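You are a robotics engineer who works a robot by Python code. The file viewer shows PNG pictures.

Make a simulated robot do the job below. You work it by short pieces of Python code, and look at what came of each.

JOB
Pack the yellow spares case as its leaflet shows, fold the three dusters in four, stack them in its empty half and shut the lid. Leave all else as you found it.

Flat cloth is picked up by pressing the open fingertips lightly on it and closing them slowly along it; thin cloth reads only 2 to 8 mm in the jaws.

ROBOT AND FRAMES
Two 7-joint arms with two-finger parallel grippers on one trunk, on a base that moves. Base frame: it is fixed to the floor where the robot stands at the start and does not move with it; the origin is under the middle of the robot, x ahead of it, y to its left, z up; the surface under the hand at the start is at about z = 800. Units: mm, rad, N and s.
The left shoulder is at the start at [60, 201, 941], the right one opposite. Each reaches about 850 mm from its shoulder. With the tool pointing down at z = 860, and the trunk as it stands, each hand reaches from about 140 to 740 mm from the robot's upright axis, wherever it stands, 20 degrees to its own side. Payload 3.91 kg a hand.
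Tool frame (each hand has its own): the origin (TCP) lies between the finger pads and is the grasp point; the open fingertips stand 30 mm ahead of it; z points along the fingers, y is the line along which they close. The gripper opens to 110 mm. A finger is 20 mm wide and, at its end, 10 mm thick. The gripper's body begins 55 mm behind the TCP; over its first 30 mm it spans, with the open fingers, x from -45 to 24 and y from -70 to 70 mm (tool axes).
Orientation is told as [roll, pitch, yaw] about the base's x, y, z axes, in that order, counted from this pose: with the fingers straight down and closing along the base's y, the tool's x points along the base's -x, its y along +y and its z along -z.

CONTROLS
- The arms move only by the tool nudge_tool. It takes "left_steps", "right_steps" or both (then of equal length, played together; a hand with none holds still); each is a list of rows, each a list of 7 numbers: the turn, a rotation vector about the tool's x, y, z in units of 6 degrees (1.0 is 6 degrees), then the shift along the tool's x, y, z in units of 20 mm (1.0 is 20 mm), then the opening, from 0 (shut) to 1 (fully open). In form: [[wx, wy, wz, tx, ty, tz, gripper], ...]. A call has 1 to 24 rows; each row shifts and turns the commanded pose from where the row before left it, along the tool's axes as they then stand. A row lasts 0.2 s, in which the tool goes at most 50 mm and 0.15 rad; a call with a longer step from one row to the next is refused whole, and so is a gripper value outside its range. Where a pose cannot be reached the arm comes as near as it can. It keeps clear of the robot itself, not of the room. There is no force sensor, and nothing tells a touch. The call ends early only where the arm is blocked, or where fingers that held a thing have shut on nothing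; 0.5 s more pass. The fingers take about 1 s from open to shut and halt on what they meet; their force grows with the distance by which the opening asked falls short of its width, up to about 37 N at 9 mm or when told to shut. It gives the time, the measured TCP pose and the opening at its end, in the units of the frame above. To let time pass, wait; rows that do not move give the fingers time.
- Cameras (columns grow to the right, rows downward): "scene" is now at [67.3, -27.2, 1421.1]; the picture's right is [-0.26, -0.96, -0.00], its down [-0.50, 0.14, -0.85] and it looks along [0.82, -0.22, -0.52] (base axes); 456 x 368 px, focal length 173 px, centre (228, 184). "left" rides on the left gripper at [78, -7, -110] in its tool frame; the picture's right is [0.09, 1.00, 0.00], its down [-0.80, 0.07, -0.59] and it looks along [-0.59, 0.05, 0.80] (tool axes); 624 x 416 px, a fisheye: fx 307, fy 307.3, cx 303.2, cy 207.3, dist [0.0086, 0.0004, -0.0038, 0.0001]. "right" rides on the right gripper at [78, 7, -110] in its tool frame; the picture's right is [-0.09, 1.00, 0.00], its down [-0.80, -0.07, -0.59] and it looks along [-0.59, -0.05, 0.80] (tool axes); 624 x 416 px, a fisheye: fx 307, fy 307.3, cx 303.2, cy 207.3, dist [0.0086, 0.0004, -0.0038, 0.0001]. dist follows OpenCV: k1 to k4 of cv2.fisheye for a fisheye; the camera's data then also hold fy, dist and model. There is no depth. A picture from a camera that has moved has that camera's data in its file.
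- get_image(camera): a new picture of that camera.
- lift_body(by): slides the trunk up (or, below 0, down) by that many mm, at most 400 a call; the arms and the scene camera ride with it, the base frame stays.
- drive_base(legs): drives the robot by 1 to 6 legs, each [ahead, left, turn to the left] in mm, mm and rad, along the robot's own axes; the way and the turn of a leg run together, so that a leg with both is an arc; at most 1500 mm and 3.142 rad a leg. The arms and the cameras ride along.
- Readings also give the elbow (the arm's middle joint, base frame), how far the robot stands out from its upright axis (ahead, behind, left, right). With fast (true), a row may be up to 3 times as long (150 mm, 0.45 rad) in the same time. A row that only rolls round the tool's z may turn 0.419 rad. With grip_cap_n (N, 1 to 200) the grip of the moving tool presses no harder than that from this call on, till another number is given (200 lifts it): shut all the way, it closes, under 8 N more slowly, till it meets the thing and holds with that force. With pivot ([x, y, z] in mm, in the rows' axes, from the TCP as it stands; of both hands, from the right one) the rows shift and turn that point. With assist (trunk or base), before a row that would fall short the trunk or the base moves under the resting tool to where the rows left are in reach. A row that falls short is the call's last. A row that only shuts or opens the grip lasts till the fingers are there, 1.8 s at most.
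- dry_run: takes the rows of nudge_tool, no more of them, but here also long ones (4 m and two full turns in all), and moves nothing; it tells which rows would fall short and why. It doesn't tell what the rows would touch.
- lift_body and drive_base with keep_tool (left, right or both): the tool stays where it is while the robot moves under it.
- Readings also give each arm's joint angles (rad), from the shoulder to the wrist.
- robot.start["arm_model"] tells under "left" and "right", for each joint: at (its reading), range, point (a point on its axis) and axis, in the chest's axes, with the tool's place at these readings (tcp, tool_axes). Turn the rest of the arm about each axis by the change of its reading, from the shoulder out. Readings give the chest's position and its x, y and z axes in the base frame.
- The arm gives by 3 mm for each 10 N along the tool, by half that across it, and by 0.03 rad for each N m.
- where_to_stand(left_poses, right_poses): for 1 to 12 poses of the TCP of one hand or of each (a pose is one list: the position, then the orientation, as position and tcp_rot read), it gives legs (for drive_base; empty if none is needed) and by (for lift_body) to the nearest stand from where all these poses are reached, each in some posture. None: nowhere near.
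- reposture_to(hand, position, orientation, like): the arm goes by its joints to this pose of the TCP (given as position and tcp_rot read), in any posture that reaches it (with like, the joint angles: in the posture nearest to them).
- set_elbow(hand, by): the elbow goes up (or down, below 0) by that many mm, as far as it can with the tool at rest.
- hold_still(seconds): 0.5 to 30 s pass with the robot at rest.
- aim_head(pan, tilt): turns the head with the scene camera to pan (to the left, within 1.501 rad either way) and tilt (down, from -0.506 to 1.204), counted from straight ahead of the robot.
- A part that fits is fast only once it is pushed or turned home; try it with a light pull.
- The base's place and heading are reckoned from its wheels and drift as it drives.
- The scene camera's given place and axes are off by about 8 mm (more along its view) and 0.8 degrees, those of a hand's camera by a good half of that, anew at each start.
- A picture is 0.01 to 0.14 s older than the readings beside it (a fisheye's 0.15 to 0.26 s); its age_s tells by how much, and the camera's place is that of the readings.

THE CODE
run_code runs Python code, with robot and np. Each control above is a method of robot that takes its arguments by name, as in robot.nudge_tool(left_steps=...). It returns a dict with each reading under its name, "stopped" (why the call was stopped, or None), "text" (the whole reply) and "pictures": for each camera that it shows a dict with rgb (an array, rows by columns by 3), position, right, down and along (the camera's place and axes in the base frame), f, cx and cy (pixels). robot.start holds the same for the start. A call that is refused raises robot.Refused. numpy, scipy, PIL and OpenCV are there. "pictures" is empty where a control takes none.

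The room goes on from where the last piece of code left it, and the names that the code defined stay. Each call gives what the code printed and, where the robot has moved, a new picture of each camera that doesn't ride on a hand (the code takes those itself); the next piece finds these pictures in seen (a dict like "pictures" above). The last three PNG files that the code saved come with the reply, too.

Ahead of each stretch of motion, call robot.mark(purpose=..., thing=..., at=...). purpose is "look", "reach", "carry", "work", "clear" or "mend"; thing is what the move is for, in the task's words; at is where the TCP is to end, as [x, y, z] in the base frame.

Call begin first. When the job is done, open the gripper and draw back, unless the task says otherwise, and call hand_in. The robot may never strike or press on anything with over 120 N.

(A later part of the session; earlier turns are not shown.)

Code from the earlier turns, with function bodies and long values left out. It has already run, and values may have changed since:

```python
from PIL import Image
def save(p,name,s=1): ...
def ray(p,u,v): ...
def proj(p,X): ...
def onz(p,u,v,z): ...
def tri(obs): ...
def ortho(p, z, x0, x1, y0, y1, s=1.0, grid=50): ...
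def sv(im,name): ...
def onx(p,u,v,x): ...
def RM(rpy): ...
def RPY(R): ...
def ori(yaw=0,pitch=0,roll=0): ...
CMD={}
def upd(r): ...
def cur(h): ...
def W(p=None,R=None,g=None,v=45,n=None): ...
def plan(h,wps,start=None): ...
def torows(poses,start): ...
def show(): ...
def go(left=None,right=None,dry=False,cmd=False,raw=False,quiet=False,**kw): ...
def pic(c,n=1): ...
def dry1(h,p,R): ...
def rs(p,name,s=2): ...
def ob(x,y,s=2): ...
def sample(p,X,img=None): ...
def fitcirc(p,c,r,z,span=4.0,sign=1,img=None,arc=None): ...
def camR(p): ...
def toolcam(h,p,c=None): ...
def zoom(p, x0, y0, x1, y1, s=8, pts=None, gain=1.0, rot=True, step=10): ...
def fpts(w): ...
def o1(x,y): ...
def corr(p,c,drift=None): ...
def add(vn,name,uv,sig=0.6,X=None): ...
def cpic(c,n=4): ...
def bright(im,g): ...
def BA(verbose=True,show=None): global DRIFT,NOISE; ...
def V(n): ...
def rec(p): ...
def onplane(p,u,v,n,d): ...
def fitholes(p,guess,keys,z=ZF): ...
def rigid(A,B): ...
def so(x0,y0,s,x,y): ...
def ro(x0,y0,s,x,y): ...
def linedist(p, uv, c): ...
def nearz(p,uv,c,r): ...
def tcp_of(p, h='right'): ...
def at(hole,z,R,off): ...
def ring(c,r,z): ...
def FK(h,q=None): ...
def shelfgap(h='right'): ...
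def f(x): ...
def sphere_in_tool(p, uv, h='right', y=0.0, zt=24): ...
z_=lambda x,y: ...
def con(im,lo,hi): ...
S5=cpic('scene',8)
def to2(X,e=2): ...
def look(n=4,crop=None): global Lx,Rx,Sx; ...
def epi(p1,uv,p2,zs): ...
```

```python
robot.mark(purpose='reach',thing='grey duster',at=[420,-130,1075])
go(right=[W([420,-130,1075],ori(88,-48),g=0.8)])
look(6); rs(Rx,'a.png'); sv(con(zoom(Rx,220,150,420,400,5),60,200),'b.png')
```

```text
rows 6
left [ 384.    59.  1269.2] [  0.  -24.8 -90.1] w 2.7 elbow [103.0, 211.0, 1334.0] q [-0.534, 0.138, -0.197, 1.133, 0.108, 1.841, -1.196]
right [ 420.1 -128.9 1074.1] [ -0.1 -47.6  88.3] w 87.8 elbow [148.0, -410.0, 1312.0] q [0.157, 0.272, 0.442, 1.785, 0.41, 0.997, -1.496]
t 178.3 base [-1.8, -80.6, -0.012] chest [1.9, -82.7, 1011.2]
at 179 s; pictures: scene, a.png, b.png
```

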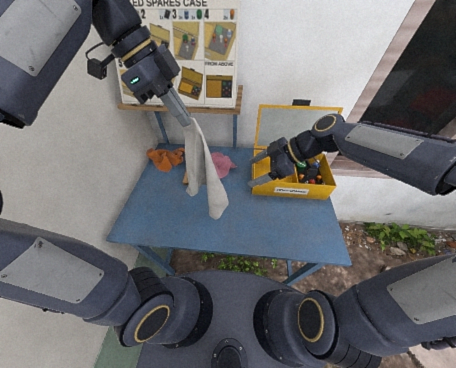

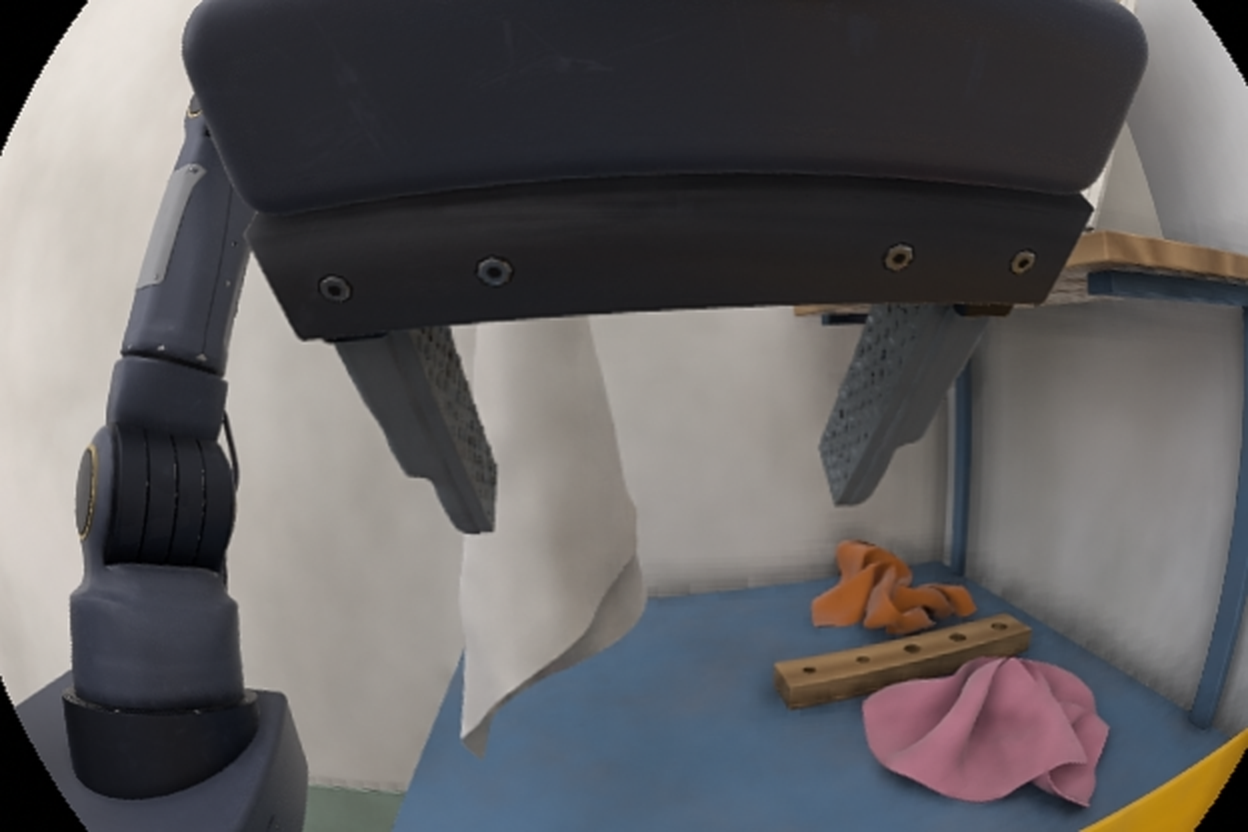

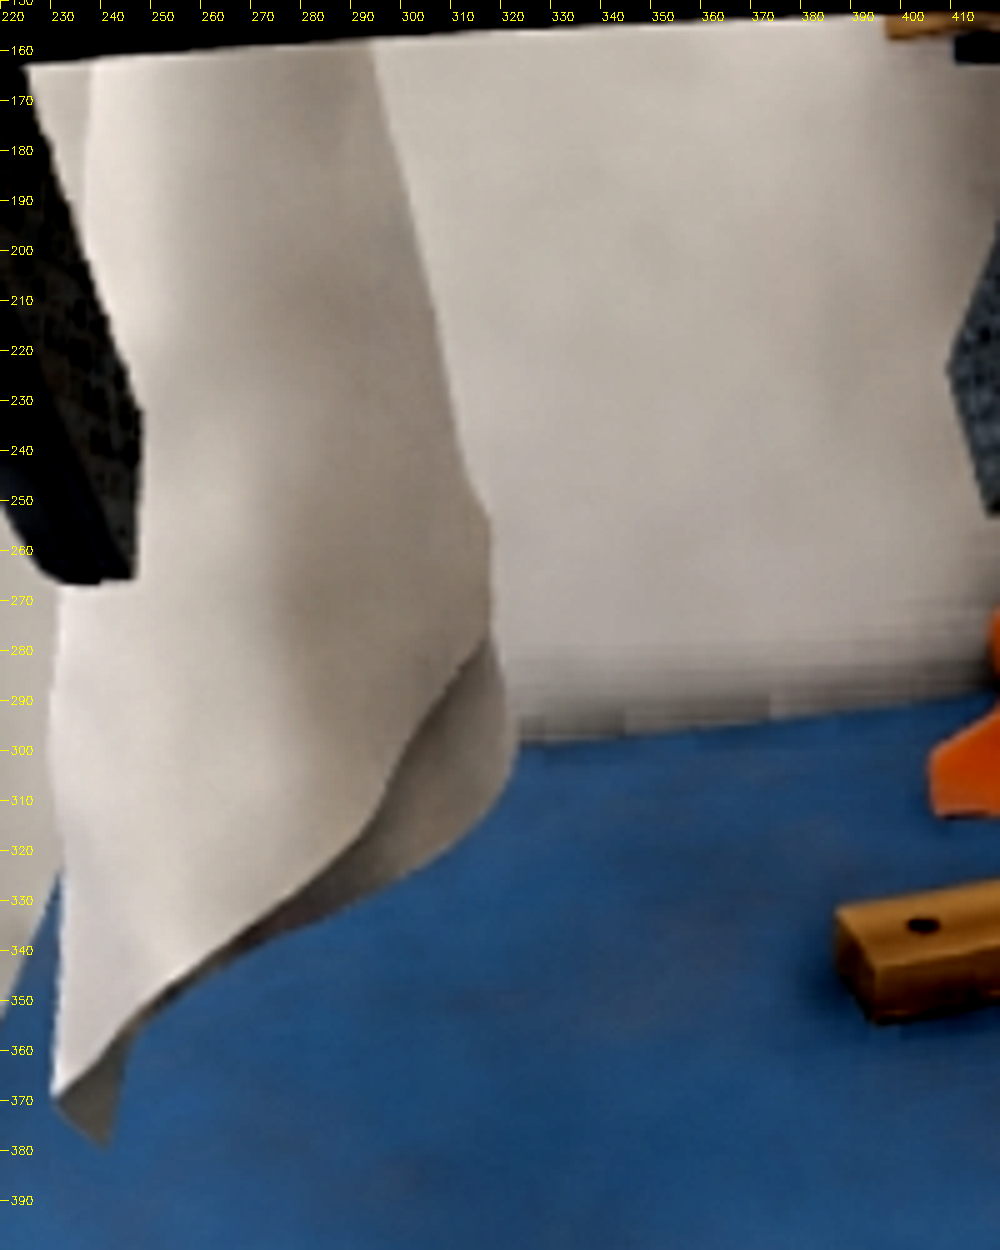

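```python
R49=Rx; S6=Sx
robot.mark(purpose='work',thing='grey duster',at=[420,45,1250])
lw=[W([420,45,1250],ori(-175,-8),n=15),W(n=5)]
go(left=lw,dry=True)
go(left=lw)
look(6); rs(Rx,'a.png'); sv(con(zoom(Rx,220,150,420,400,5),60,200),'b.png'); sv(zoom(Sx,160,100,280,240,7,rot=False,step=10),'c.png')
```

```text
rows 20 left hand would fall short: row 7, 8, 9, 10, 13, 15 (row 7: joint 6 at its end (1 is at the shoulder); short by 3.0 mm and 0.052 rad; the last pose is in reach with the trunk moved by 50.0 mm; with assist the robot looks for a place from which the rows are in reach)
rows 20
left [ 398.9   53.8 1260.9] [   4.3  -17.4 -127.9] w 2.7 elbow [147.0, 188.0, 1331.0] q [-0.48, 0.284, -0.106, 0.984, 0.019, 2.007, -1.808]
right [ 420.1 -129.2 1074. ] [ -0.2 -47.6  88.3] w 87.8 elbow [147.0, -410.0, 1312.0] q [0.157, 0.271, 0.442, 1.787, 0.412, 0.997, -1.497]
t 180.5 base [-1.8, -80.6, -0.012] chest [2.1, -82.7, 1011.0]
at 181 s; pictures: scene, a.png, b.png, c.png
```

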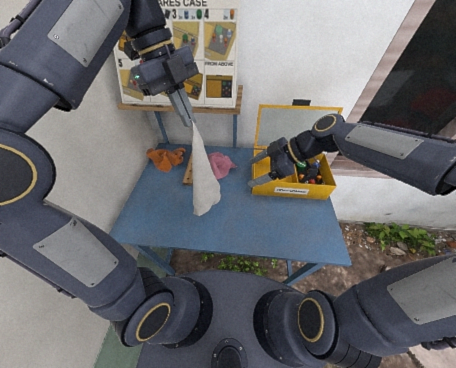

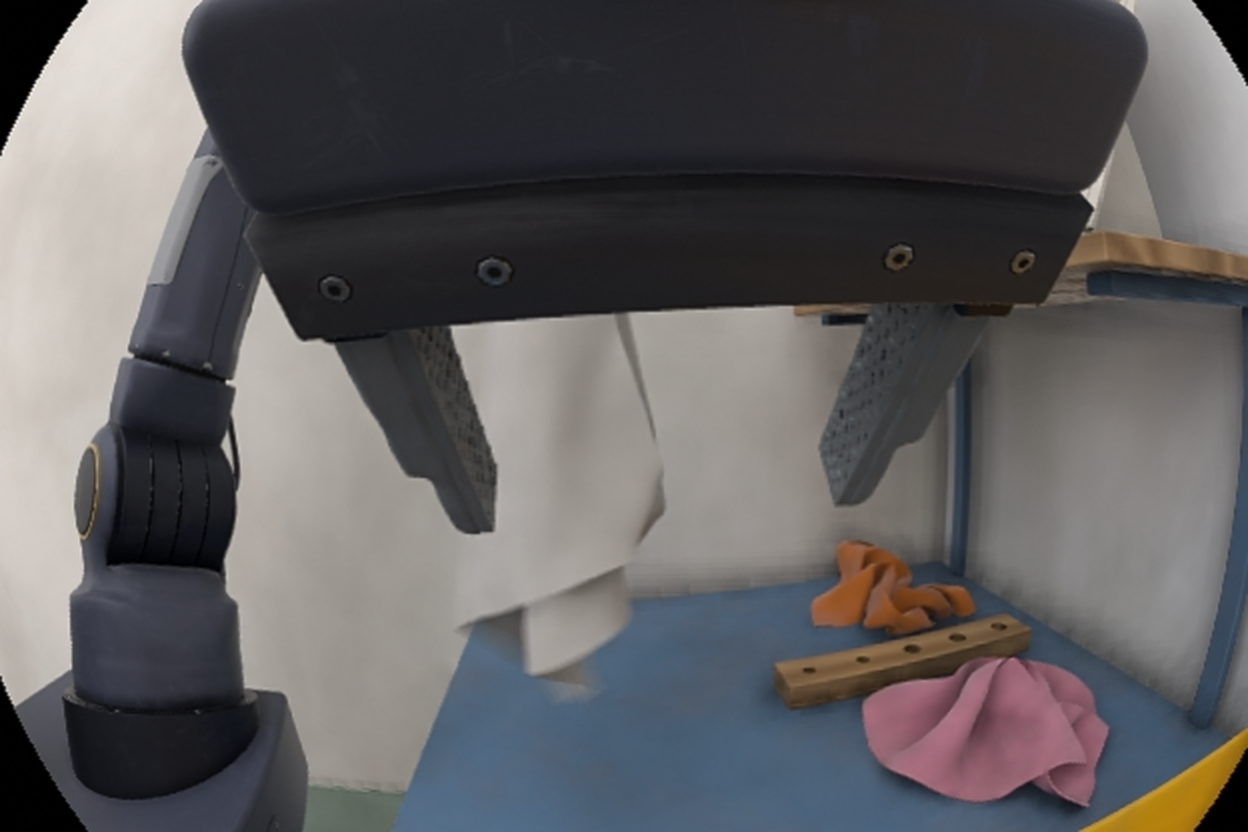

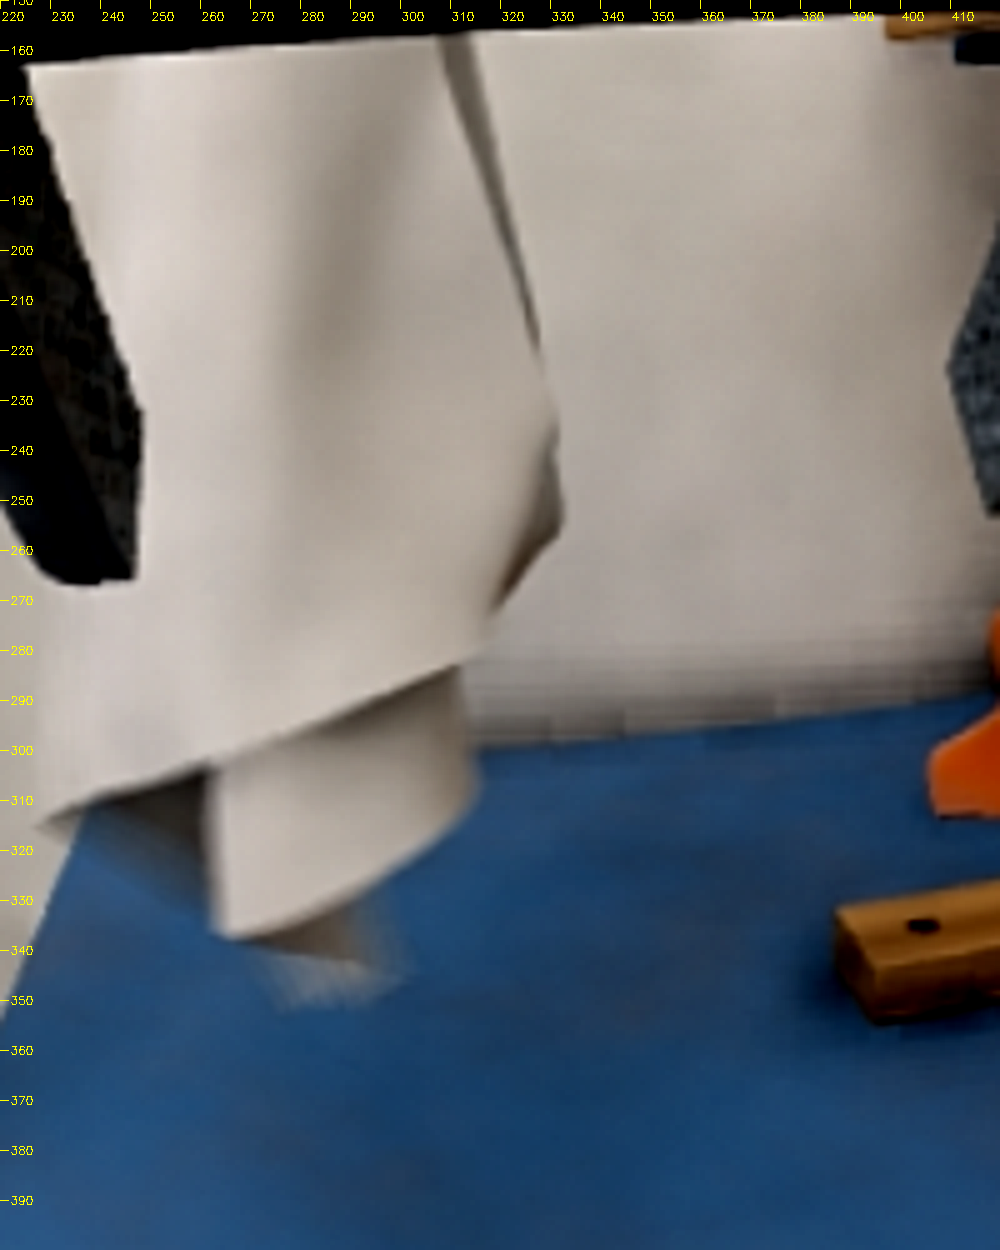

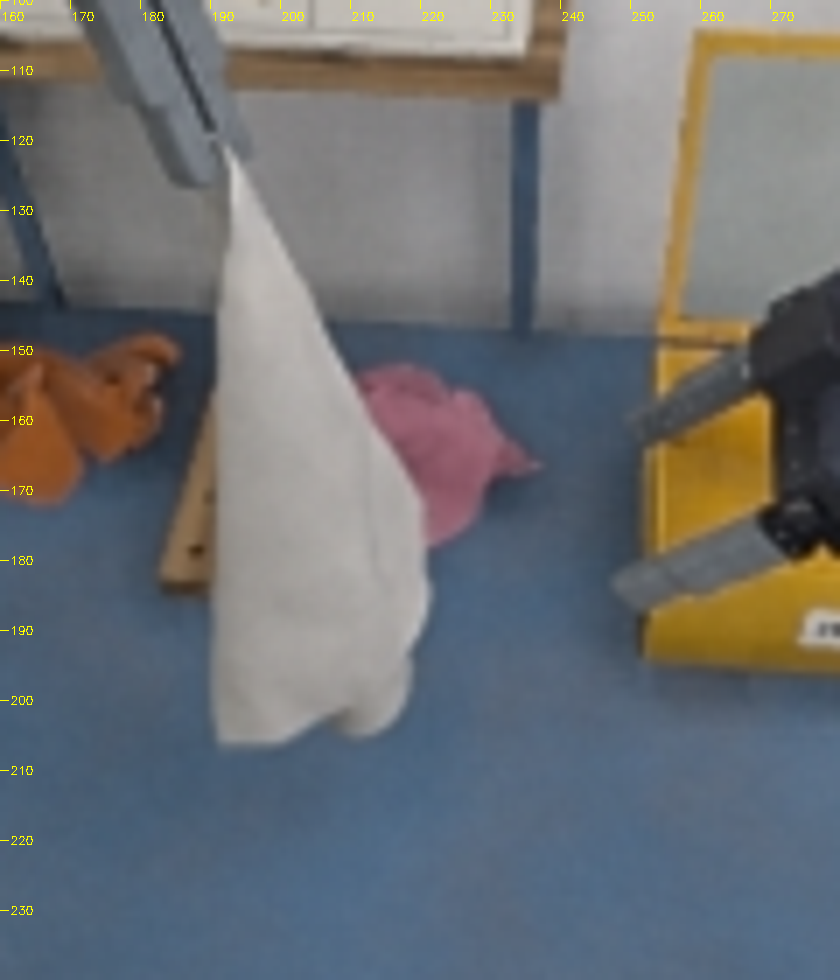

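```python
_go=go
def go(left=None,right=None,dry=False,force=False,**kw):
    if dry: return _go(left=left,right=right,dry=True,**{k:v for k,v in kw.items() if k in('cmd','raw')})
    if not force:
        import io,contextlib
        with contextlib.redirect_stdout(io.StringIO()):
            r=_go(left=left,right=right,dry=True,**{k:v for k,v in kw.items() if k in('cmd','raw')})
        if 'every row is in reach' not in r['text']: raise RuntimeError('not moved: '+r['text'])
    return _go(left=left,right=right,**kw)
CMD['left']=cur('left')
upd(robot.hold_still(seconds=1.0))
look(4); sv(con(zoom(Rx,220,150,380,370,6),60,200),'b.png'); sv(con(zoom(Sx,170,110,250,220,10,rot=False,step=10),60,210),'c.png'); rs(Lx,'a.png')
```

```text
at 186 s; pictures: scene, b.png, c.png, a.png
```

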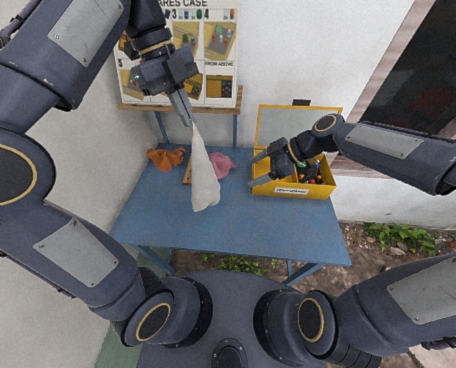

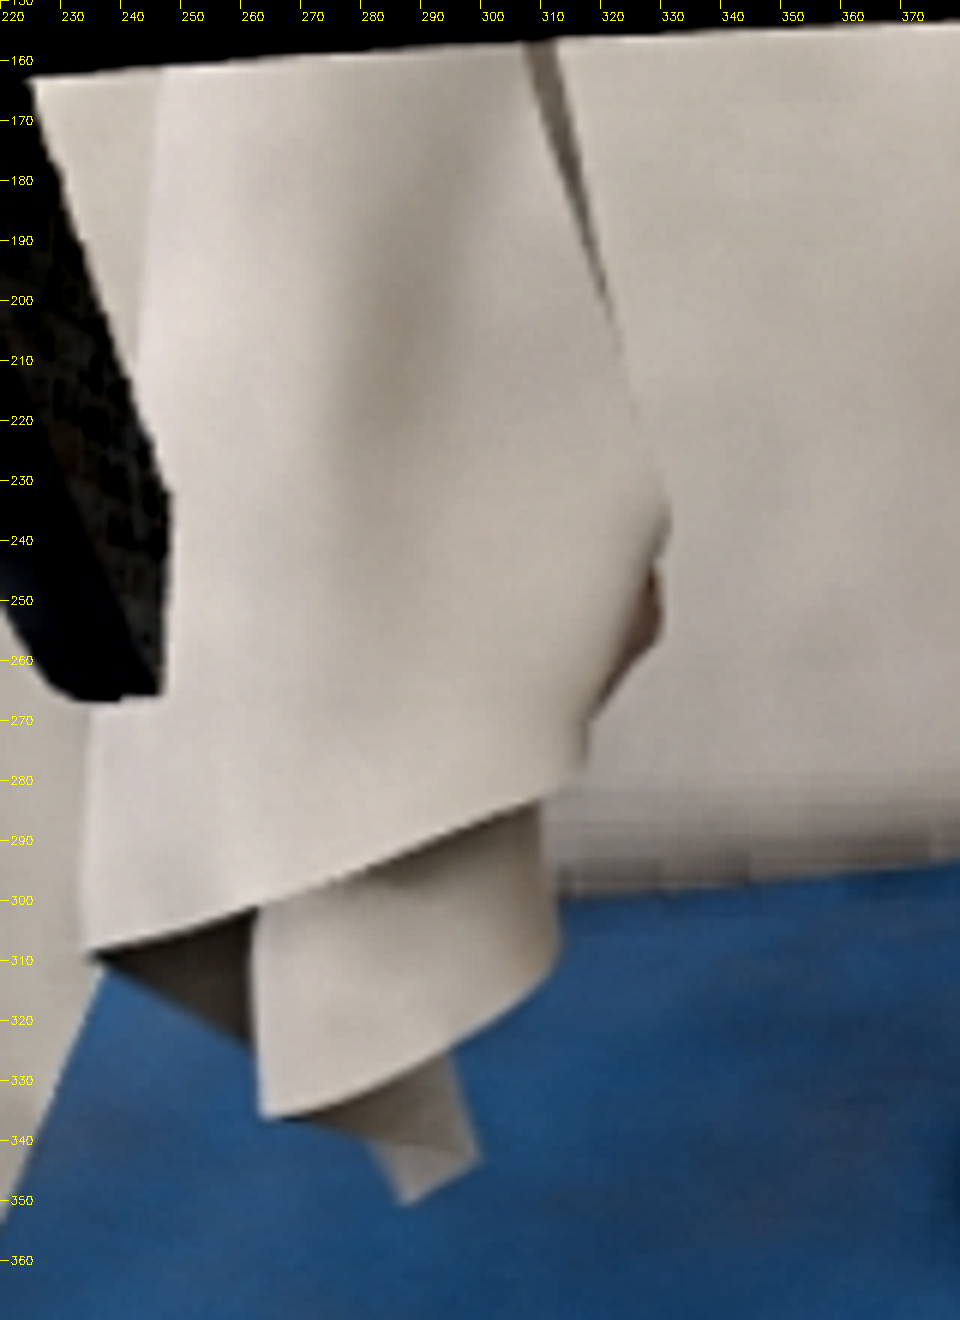

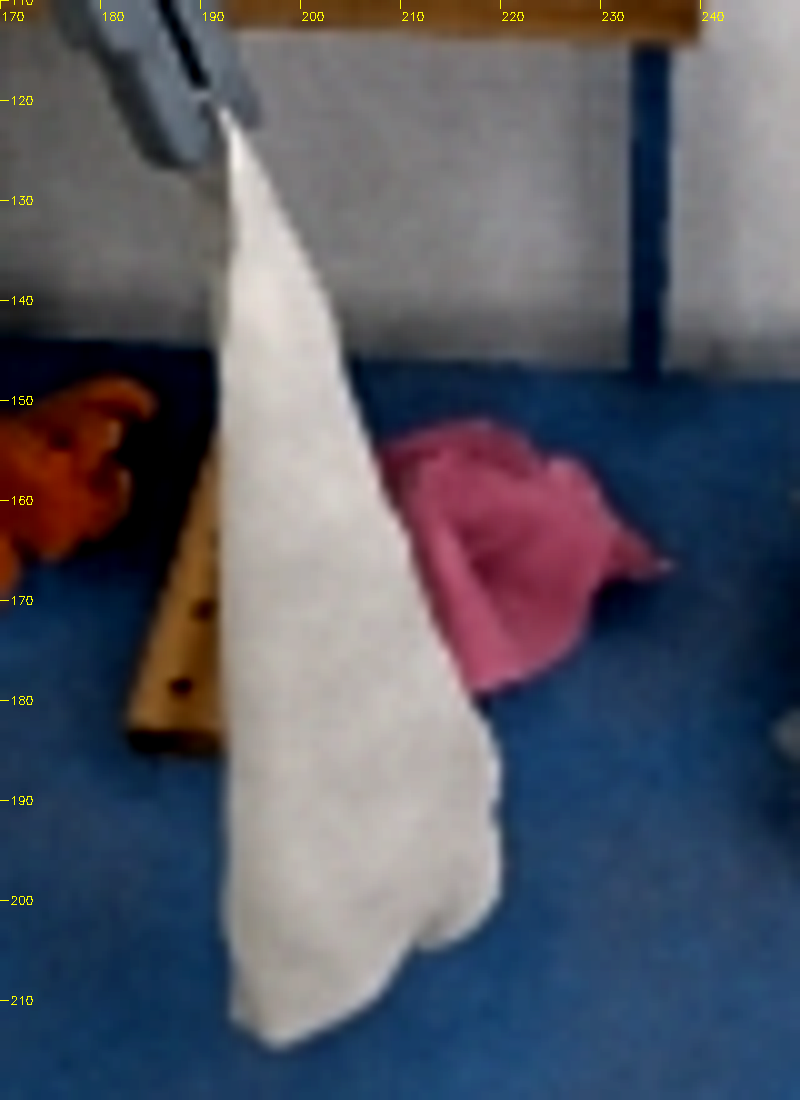

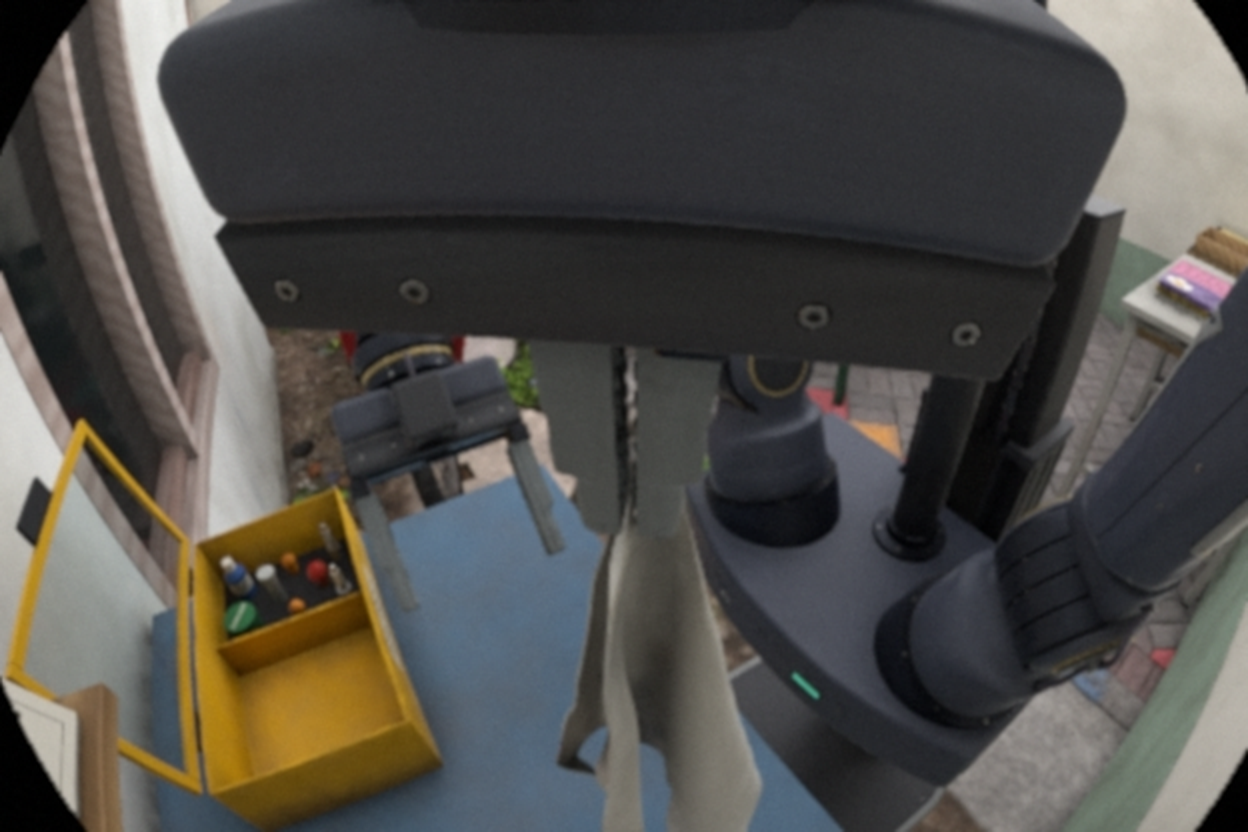

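```python
robot.mark(purpose='work',thing='grey duster',at=[410,55,1165])
lw=[W([405,55,1205],ori(-150,-6),n=6),W([410,55,1185],ori(-188,0),n=9),W([410,55,1160],n=4),W(n=3)]
rw=[W([480,-110,1030],ori(125,-48),g=0.7,n=10),W([495,-75,1000],ori(140,-48),n=6)]
go(left=lw,right=rw)
look(4); rs(Rx,'a.png'); sv(con(zoom(Sx,170,120,270,240,8,rot=False,step=10),40,210),'c.png'); rs(Lx,'b.png')
```

```text
rows 22
left [ 409.1   55.1 1160.4] [  0.1  -0.2 171.7] w 2.7 elbow [131.0, 197.0, 1333.0] q [-0.482, 0.23, -0.005, 1.393, -0.309, 1.681, -2.812]
right [ 495.1  -75.2 1000.4] [ -0.4 -47.8 140. ] w 76.8 elbow [345.0, -335.0, 1185.0] q [-0.049, 1.011, 0.506, 0.974, 0.03, 1.7, -1.899]
t 190.3 base [-1.7, -80.6, -0.012] chest [2.8, -82.4, 1011.2]
at 191 s; pictures: scene, a.png, c.png, b.png
```

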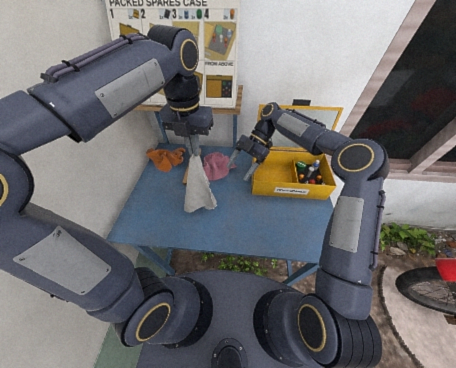

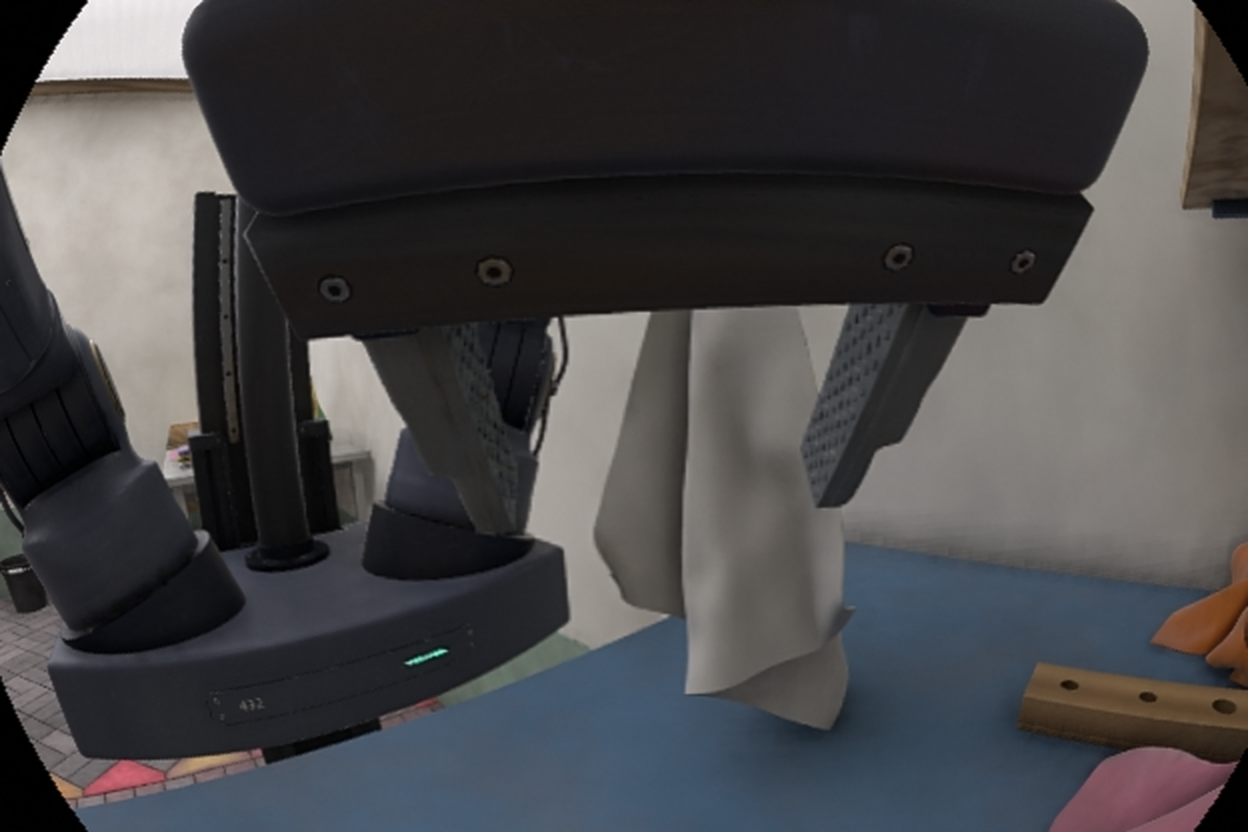

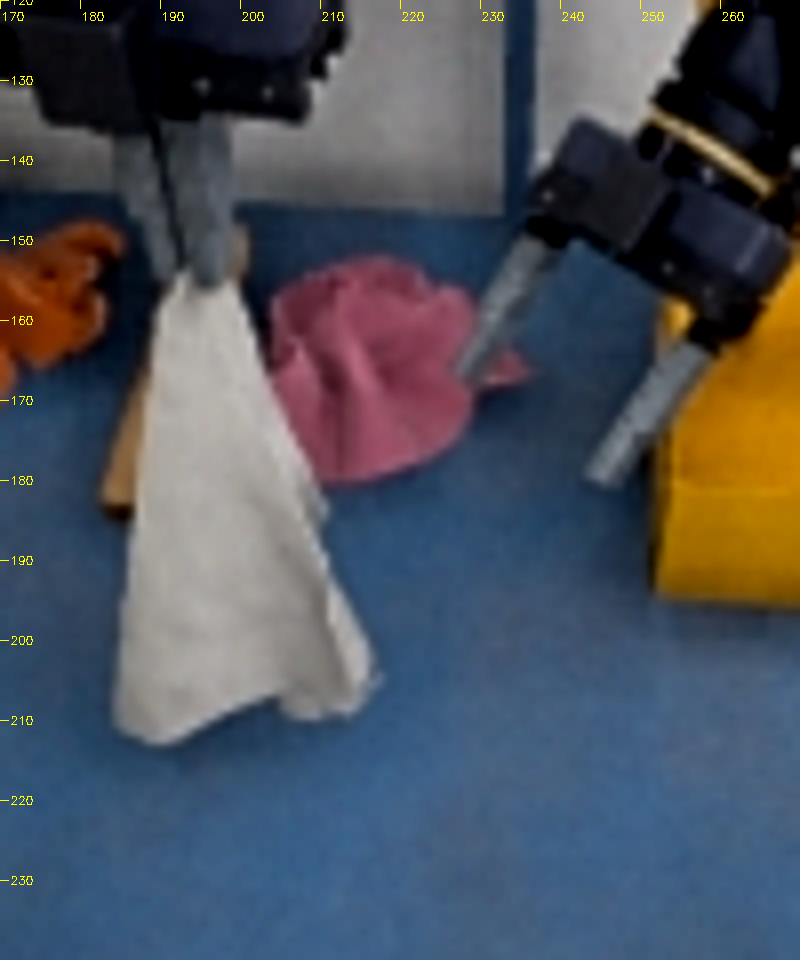

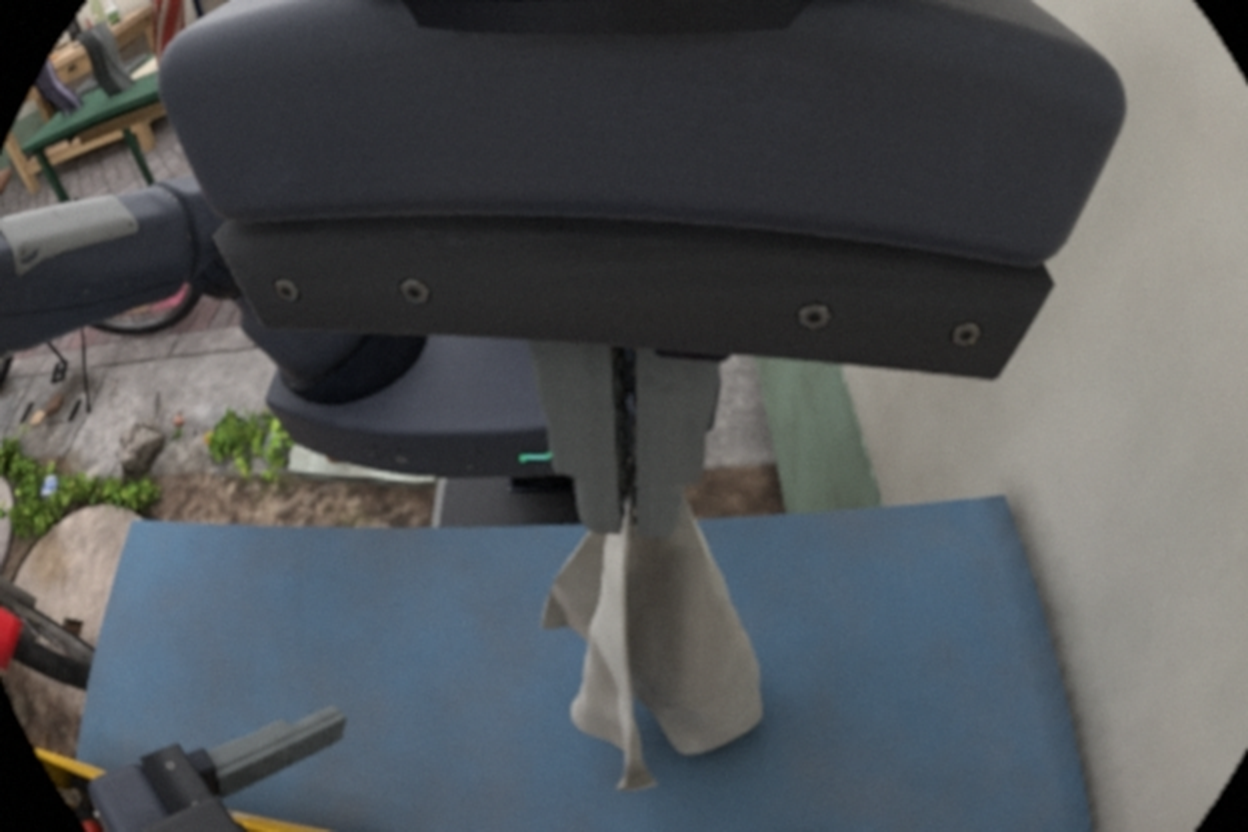

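```python
look(6)
sv(con(zoom(Rx,280,200,440,375,6),20,180),'a.png'); sv(con(zoom(Lx,255,235,395,405,6),20,190),'b.png'); sv(con(zoom(Sx,175,150,230,220,14,rot=False,step=5),40,230),'c.png')
```

```text
at 191 s; pictures: a.png, b.png, c.png
```

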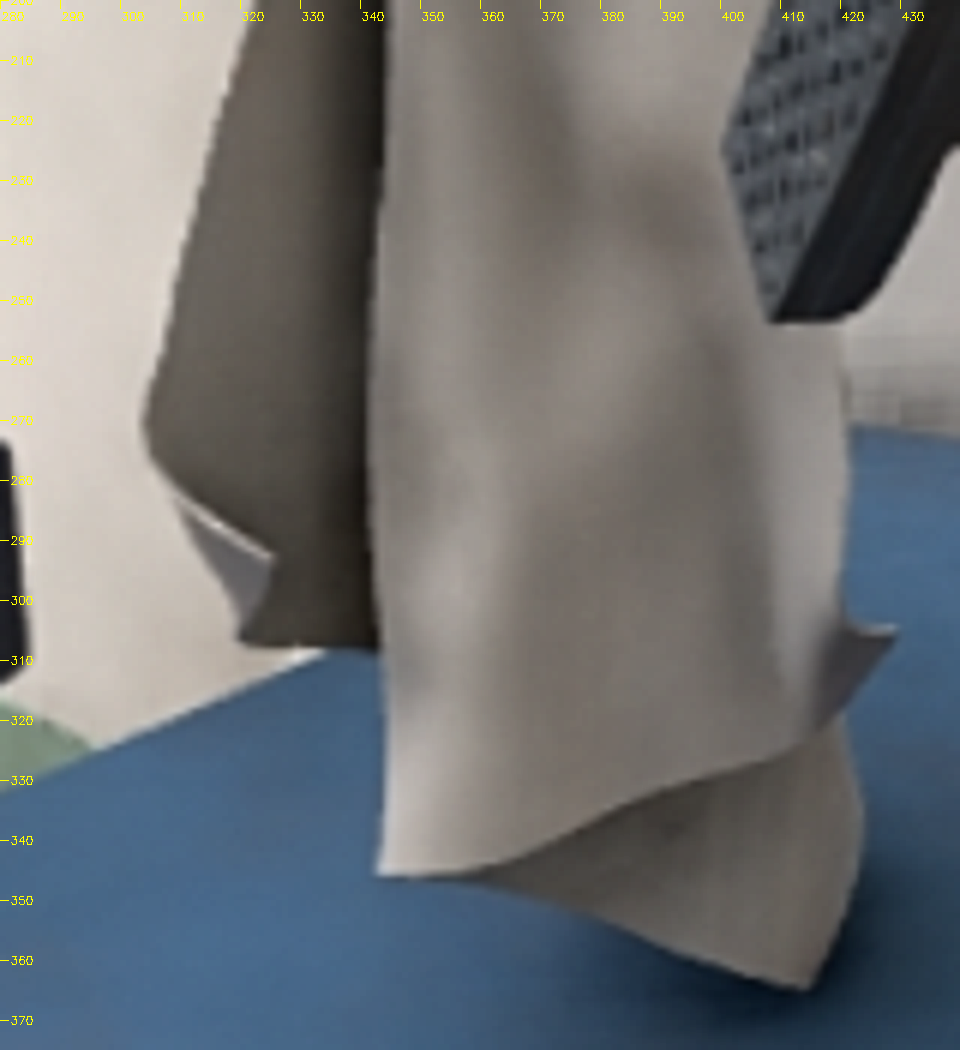

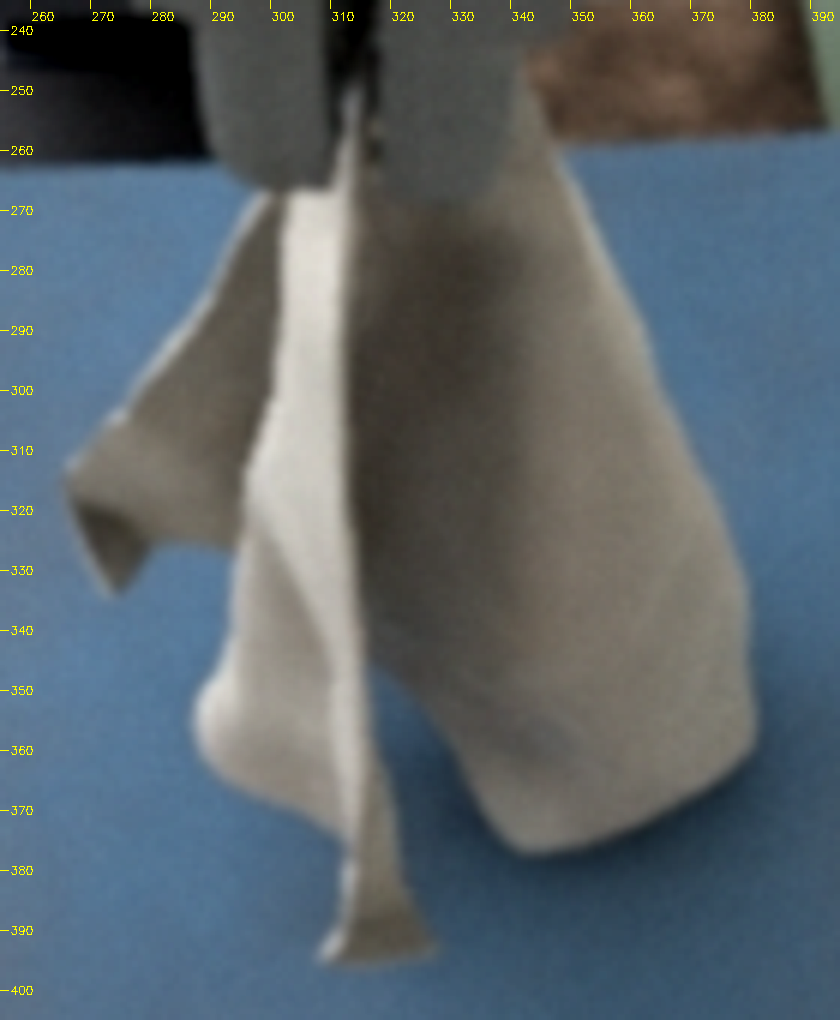

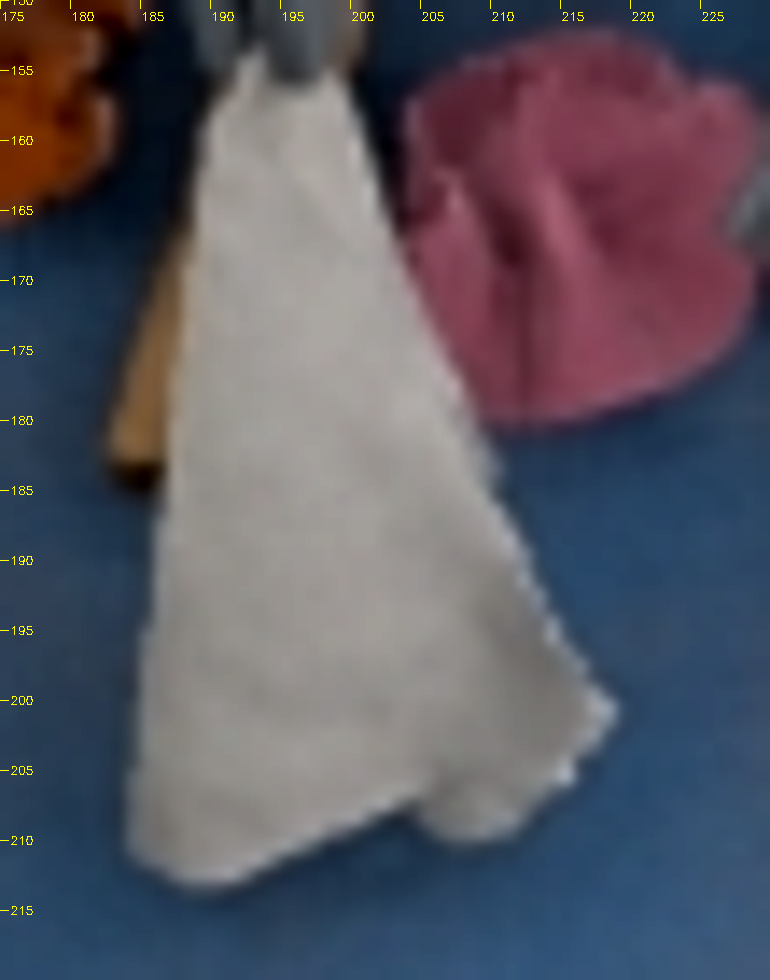

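```python
for n,a,b in[('tip',(325.7,293),(273.8,334.5)),('up',(303.5,273),(265.5,314)),('low',(319.7,307),(280,326)),('Dtip',(429.5,305),(308,395.5)),('Dlow',(414,324),(328,393)),('fold',(342.6,346),(287.5,355)),('bottom',(414,365),(343,377))]:
    print(n,*tri([(Rx,*o1(*a)),(Lx,*o1(*b))]))
for k in range(4):
    q=cpic('right',1); l=cpic('left',1)
    sv(np.hstack([con(zoom(q,280,240,360,330,4),20,180),con(zoom(l,250,270,330,360,4),20,190)]),f'k{k}.png')
    import time; time.sleep(0.2)
sv(np.vstack([np.hstack([np.array(Image.open(f'k{k}.png')) for k in(0,1)]),np.hstack([np.array(Image.open(f'k{k}.png')) for k in(2,3)])]),'a.png')
import os
for k in range(4): os.remove(f'k{k}.png')
```

```text
tip [402.7   4.7 915.5] [0.5, 0.5]
up [382.2  -2.6 932.2] [0.2, 0.2]
low [387.1  10.1 895.5] [0.3, 0.3]
Dtip [479.6  43.6 909.1] [3.7, 3.7]
Dlow [467.2  62.2 879. ] [6.9, 6.9]
fold [416.2  13.8 860.7] [3.6, 3.6]
bottom [447.4  90.8 807.8] [0.6, 0.6]
at 191 s; pictures: a.png
```

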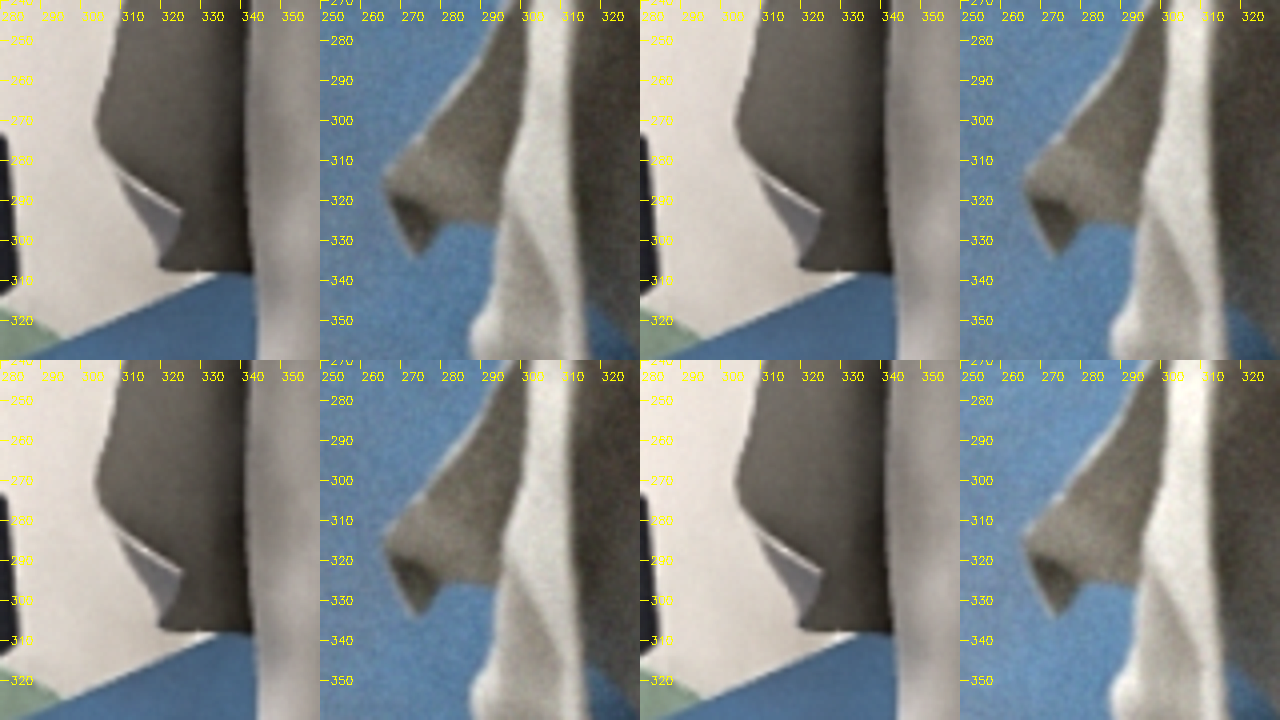

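```python
Rc=ori(142,-68); G=np.array([386,4.5,913.]); pg=G-Rc[:,2]*18
robot.mark(purpose='reach',thing='grey duster',at=pg.tolist())
go(right=[W(pg-Rc[:,2]*50,Rc,g=0.34,v=25)])
look(6); sv(con(zoom(Rx,250,170,420,340,6),20,180),'a.png'); sv(con(zoom(Lx,215,235,395,405,6),20,190),'b.png')
```

```text
rows 4
left [ 409.2   54.8 1159.7] [  0.1  -0.2 171.6] w 2.7 elbow [132.0, 197.0, 1333.0] q [-0.482, 0.232, -0.005, 1.395, -0.309, 1.677, -2.812]
right [436.7 -35.4 941.5] [ -0.1 -65.9 142.1] w 37.2 elbow [367.0, -347.0, 1137.0] q [0.044, 1.148, 0.576, 1.18, 0.175, 1.569, -1.972]
t 192.7 base [-1.7, -80.7, -0.012] chest [2.4, -82.6, 1011.4]
at 193 s; pictures: scene, a.png, b.png
```

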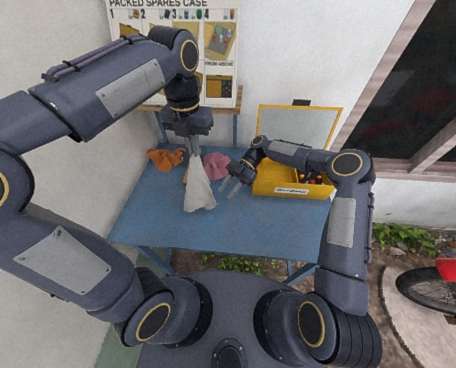

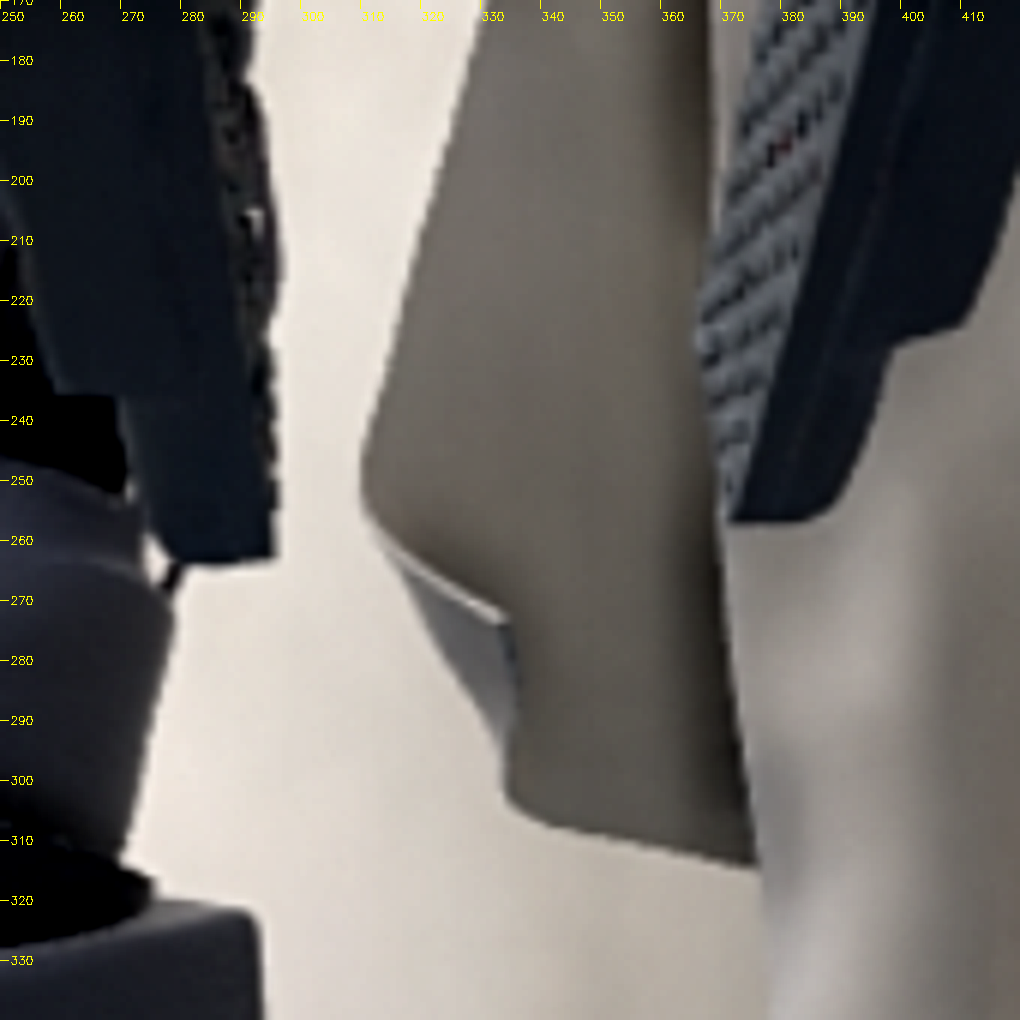

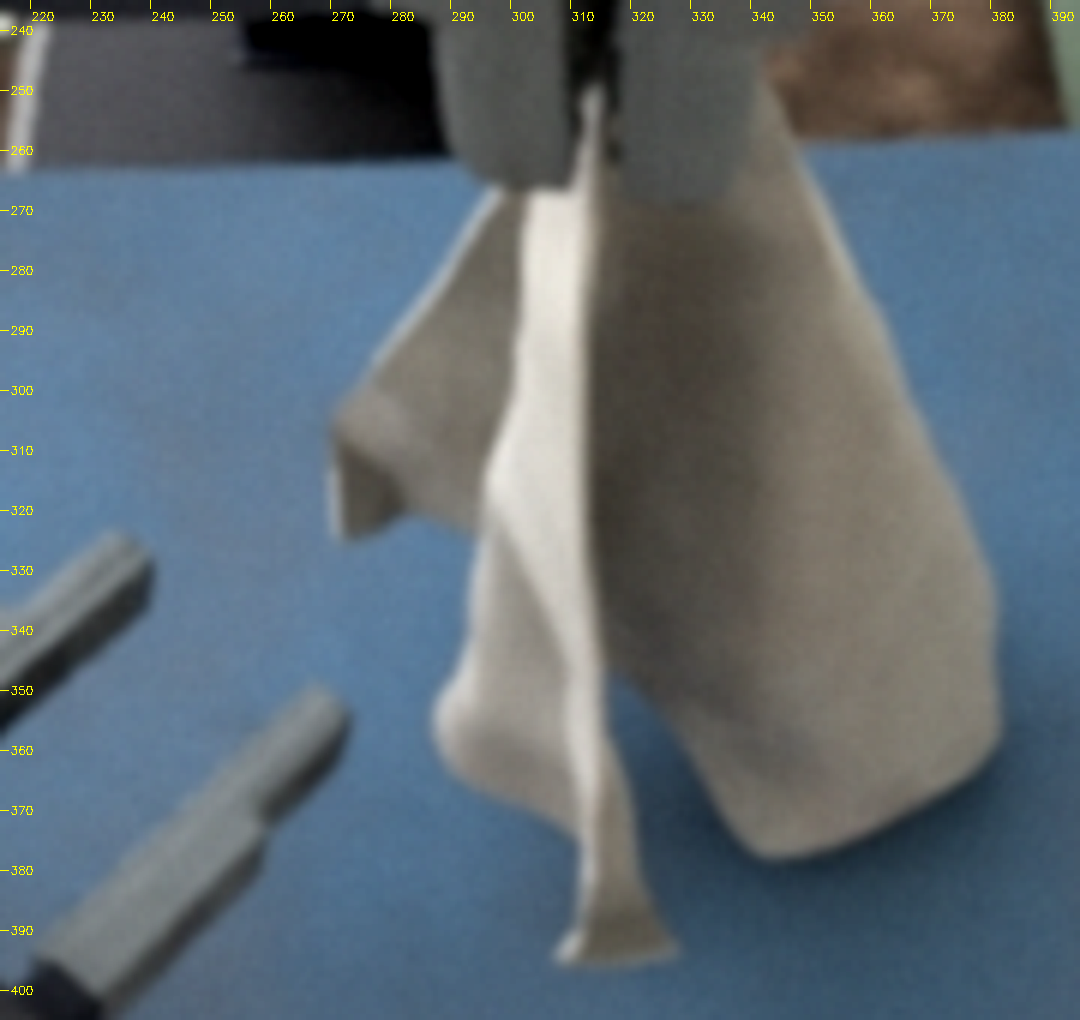

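```python
pt,Rt=tcp_of(Rx); print(pt,np.rad2deg(RPY(Rt)),'cam',Rx['position'],CMD['right'][0])
for n,a,b in[('tip',(335,273.5),(272,325)),('up',(310,251),(270,306)),('low',(335,304),(284,320.5))]:
    print(n,*tri([(Rx,*o1(*a)),(Lx,*o1(*b))]))
sv(np.hstack([zoom(S5,225,130,345,205,6,rot=False),zoom(Sx,225,130,345,205,6,rot=False)]),'a.png'); rs(Lx,'b.png')
```

```text
[436.8 -34.3 942.1] [ -0.1 -65.9 142.1] cam [ 533.2 -125.3  914.3] [435.7 -34.3 938.5]
tip [392.1   3.2 915.1] [0.6, 0.6]
up [372.4   1.9 931. ] [0.6, 0.6]
low [379.6  14.4 894.1] [0.9, 0.9]
at 193 s; pictures: a.png, b.png
```

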